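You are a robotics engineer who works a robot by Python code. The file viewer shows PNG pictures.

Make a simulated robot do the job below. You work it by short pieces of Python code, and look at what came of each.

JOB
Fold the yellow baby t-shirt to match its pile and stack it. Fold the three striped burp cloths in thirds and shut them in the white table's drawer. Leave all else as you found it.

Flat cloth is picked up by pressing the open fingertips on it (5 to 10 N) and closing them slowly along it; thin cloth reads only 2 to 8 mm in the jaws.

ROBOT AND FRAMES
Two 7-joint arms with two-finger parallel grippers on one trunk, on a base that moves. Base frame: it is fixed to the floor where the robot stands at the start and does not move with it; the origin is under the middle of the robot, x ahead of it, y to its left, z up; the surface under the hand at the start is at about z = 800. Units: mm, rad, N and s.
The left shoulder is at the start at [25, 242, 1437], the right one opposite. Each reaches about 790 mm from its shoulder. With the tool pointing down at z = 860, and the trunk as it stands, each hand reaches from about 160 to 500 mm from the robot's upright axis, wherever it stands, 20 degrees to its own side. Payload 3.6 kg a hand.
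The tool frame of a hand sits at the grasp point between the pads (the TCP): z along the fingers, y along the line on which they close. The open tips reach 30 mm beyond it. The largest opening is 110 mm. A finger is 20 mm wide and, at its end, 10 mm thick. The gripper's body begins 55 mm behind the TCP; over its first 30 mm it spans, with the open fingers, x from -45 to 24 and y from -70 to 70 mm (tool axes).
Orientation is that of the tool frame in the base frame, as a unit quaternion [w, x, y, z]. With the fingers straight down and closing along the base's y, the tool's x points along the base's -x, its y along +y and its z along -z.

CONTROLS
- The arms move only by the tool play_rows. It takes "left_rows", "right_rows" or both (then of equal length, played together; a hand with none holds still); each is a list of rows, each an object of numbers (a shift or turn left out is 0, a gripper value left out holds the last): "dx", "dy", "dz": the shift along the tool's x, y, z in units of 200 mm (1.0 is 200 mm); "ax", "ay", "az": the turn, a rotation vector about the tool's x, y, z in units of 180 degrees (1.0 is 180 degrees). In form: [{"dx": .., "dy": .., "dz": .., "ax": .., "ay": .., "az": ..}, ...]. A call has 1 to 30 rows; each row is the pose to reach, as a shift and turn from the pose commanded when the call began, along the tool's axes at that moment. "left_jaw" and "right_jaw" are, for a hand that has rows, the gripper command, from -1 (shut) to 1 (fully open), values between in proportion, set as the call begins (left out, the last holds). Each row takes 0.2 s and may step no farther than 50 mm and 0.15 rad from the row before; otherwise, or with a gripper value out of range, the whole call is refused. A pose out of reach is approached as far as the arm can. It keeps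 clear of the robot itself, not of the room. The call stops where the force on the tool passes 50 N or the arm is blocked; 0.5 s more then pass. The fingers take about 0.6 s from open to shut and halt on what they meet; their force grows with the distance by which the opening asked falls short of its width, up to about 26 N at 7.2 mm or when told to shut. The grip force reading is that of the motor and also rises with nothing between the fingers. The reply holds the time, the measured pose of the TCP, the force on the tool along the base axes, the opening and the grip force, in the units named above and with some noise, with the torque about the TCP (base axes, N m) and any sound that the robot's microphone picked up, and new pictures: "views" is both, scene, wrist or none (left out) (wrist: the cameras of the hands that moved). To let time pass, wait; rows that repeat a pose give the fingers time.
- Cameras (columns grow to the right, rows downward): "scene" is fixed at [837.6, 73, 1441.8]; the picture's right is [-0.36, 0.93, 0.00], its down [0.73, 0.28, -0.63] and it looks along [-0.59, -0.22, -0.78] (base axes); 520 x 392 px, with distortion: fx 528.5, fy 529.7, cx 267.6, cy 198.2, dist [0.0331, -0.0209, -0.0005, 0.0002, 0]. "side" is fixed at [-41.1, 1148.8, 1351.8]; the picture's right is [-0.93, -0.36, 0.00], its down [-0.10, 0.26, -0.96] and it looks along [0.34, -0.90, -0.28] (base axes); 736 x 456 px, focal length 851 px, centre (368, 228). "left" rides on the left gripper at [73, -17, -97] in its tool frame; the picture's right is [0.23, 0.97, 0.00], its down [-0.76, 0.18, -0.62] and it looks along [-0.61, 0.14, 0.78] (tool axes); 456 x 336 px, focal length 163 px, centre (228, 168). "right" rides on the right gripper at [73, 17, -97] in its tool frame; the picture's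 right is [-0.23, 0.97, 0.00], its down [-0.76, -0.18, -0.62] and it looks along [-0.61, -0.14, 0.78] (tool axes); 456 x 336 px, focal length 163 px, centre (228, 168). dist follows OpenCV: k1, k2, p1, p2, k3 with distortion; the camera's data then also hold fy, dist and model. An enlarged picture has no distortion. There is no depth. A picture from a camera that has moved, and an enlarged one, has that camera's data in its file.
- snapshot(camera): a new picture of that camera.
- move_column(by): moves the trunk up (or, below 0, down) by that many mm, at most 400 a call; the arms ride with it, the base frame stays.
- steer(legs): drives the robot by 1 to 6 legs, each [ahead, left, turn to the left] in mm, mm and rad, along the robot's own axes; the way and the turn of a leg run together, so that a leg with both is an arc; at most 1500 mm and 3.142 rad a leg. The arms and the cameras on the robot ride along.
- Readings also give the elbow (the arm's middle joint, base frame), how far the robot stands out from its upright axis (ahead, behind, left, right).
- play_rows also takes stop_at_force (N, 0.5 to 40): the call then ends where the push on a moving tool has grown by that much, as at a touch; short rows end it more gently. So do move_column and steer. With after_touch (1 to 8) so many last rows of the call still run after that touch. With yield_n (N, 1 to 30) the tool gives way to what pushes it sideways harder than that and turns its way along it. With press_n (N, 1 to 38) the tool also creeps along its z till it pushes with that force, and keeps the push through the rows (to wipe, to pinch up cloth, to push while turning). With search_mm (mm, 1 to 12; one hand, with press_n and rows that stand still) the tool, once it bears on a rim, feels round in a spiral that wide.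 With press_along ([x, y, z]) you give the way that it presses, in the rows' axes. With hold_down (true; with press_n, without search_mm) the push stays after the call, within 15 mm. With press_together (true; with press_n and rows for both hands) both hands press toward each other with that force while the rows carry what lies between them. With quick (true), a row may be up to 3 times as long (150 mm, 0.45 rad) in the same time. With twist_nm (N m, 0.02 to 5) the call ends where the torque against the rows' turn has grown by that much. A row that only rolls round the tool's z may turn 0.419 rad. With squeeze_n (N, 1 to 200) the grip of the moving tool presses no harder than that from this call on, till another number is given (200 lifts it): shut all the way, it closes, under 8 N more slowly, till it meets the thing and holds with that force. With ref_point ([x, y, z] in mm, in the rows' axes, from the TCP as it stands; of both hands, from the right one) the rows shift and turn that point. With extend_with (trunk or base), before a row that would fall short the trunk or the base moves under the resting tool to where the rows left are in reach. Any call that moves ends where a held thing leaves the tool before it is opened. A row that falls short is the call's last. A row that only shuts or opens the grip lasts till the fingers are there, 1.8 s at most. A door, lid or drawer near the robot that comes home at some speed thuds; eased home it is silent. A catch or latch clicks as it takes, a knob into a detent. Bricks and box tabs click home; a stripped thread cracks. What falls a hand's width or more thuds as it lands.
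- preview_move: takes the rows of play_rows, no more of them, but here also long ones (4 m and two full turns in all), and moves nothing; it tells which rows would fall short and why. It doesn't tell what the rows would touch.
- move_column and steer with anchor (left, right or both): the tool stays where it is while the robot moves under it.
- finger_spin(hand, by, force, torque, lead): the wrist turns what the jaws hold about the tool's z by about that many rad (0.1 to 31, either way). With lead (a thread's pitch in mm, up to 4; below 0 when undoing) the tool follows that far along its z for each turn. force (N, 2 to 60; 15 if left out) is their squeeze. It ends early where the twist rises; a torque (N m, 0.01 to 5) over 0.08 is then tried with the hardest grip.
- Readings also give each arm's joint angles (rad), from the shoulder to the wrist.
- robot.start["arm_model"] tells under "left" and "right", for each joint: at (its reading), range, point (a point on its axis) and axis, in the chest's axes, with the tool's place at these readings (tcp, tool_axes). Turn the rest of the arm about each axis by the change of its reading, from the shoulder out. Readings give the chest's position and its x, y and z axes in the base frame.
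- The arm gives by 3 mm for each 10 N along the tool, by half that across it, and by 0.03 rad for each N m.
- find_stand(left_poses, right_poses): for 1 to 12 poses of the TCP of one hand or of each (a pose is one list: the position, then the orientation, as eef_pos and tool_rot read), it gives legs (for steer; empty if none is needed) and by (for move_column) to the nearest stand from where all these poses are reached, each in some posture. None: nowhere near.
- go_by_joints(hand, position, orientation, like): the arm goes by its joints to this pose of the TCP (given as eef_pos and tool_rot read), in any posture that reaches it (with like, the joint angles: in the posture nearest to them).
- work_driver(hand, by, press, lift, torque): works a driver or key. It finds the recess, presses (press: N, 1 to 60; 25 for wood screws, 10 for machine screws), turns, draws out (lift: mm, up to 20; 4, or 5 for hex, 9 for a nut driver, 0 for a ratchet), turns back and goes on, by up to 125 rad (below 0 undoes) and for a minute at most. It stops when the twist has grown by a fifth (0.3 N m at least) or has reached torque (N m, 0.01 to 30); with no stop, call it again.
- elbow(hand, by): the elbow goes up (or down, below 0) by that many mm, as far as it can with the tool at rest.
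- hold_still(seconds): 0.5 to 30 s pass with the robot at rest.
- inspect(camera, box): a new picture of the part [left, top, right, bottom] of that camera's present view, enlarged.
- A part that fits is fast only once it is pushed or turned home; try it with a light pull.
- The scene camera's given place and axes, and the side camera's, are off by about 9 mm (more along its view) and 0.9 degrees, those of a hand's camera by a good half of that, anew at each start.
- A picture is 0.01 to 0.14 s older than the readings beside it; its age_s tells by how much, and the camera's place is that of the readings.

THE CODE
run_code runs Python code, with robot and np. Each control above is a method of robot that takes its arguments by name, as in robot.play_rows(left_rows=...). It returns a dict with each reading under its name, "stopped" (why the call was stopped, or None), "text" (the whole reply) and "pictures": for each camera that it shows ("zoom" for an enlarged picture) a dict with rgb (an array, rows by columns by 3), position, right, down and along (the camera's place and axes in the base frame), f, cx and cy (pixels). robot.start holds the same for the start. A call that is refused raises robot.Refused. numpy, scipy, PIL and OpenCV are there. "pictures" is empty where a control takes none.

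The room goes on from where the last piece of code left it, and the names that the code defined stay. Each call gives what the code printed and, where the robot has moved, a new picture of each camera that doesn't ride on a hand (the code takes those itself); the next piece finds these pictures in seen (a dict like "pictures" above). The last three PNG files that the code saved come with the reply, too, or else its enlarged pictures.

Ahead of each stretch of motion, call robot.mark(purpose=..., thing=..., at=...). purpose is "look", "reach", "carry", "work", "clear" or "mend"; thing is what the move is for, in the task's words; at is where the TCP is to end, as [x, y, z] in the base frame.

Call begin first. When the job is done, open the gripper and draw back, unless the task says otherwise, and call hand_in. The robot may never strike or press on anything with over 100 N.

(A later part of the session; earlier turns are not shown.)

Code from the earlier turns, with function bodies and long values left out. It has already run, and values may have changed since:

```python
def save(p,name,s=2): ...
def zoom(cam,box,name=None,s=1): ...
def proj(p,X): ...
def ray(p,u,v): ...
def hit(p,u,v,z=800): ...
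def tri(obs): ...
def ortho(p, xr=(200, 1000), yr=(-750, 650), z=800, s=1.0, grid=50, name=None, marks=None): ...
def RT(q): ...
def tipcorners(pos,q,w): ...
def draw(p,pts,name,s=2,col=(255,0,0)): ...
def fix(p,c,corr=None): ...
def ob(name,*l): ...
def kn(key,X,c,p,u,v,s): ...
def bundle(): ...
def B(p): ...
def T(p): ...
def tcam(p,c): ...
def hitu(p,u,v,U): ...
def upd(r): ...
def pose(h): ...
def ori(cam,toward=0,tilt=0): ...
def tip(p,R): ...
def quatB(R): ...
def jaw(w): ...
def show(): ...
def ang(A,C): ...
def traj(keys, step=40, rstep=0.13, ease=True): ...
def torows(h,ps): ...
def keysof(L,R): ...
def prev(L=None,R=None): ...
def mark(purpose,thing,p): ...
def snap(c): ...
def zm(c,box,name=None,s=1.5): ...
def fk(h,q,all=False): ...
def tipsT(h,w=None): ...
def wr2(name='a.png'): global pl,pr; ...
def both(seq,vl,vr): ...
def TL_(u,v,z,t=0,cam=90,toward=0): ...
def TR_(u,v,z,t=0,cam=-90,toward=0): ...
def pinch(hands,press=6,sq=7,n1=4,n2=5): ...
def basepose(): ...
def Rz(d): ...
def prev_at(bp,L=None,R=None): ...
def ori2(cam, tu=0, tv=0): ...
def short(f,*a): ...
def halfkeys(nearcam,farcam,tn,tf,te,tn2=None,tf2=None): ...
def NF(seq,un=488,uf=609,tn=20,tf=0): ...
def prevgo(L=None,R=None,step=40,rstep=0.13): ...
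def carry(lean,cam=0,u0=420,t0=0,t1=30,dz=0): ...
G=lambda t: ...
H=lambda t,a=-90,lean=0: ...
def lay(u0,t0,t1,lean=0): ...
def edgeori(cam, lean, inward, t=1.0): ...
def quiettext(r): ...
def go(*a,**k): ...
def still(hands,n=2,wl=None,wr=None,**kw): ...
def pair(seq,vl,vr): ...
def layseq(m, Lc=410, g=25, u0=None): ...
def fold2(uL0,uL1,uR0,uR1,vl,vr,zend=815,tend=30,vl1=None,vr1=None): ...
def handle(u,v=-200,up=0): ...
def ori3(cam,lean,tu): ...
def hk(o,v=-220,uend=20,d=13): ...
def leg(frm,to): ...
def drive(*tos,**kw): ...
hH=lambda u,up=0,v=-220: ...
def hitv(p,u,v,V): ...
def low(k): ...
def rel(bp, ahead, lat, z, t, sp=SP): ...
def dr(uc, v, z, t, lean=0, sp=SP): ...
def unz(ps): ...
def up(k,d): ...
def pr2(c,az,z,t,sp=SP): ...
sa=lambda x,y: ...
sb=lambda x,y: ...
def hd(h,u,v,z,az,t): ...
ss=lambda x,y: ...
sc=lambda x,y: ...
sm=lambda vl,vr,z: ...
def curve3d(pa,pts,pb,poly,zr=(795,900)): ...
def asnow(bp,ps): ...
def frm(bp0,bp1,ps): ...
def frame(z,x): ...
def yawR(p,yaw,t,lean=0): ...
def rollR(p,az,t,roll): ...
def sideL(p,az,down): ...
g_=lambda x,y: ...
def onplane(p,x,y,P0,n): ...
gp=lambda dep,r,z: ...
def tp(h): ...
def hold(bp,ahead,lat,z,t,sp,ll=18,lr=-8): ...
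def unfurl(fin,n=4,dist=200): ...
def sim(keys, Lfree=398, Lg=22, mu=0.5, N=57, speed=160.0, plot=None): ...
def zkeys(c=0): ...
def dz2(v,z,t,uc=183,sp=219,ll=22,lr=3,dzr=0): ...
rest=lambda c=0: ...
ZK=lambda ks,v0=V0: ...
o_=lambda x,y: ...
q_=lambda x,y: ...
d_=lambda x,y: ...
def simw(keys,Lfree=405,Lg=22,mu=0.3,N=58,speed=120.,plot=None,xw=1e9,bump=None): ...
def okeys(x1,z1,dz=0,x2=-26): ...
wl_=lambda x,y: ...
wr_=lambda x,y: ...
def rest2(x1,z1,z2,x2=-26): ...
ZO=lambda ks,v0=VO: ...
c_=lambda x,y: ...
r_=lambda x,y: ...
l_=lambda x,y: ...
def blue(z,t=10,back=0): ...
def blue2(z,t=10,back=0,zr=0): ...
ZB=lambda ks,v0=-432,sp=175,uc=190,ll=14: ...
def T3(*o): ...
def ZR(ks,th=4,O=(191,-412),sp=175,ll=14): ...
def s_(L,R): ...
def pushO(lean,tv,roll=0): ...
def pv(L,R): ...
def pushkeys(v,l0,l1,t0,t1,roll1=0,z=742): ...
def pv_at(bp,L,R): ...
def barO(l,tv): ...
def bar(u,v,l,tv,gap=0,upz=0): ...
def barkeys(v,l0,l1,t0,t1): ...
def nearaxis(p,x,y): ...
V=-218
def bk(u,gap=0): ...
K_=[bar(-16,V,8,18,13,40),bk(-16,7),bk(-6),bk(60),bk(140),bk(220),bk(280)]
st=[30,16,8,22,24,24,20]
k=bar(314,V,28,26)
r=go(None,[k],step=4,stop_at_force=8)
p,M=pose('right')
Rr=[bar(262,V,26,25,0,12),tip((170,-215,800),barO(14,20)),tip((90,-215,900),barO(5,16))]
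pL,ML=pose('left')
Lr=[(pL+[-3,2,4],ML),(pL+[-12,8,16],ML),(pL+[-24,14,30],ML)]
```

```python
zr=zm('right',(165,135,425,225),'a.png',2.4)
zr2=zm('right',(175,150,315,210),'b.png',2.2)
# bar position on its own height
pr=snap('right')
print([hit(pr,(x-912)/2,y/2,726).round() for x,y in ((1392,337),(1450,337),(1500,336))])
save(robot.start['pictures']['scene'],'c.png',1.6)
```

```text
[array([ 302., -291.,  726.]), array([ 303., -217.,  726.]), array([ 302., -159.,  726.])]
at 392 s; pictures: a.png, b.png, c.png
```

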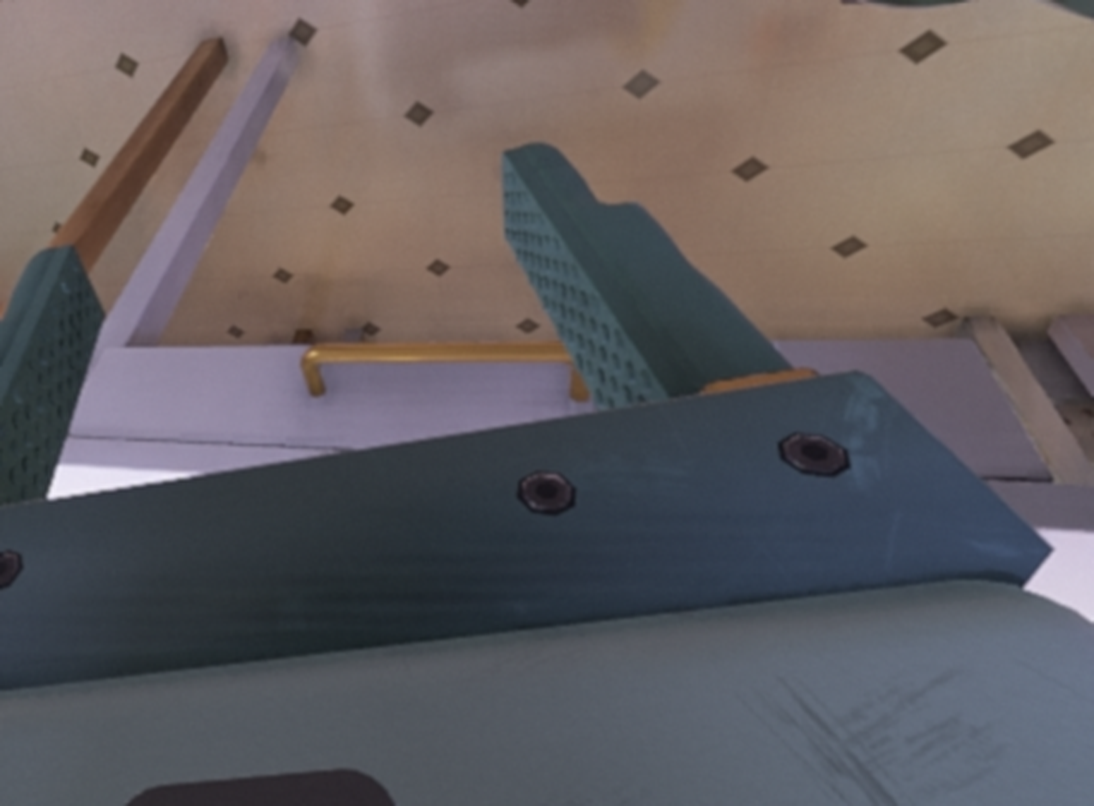

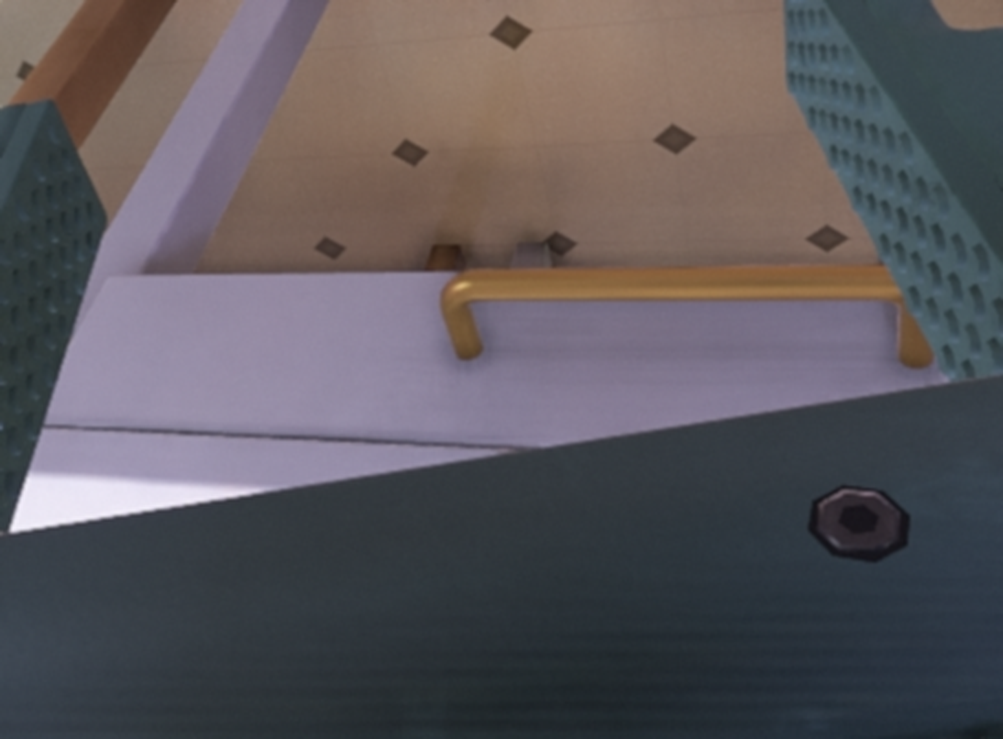

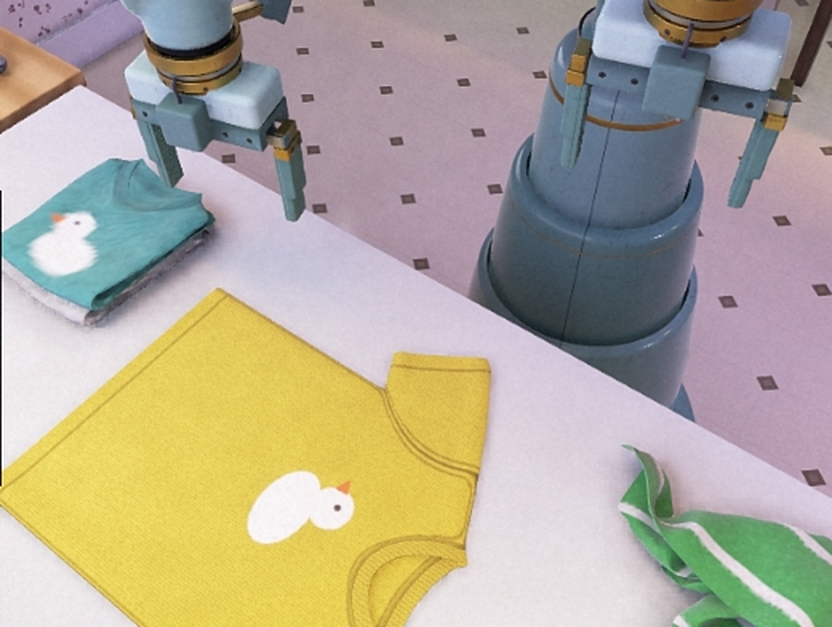

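Request:
hand_in()

```text
Handed in.
```

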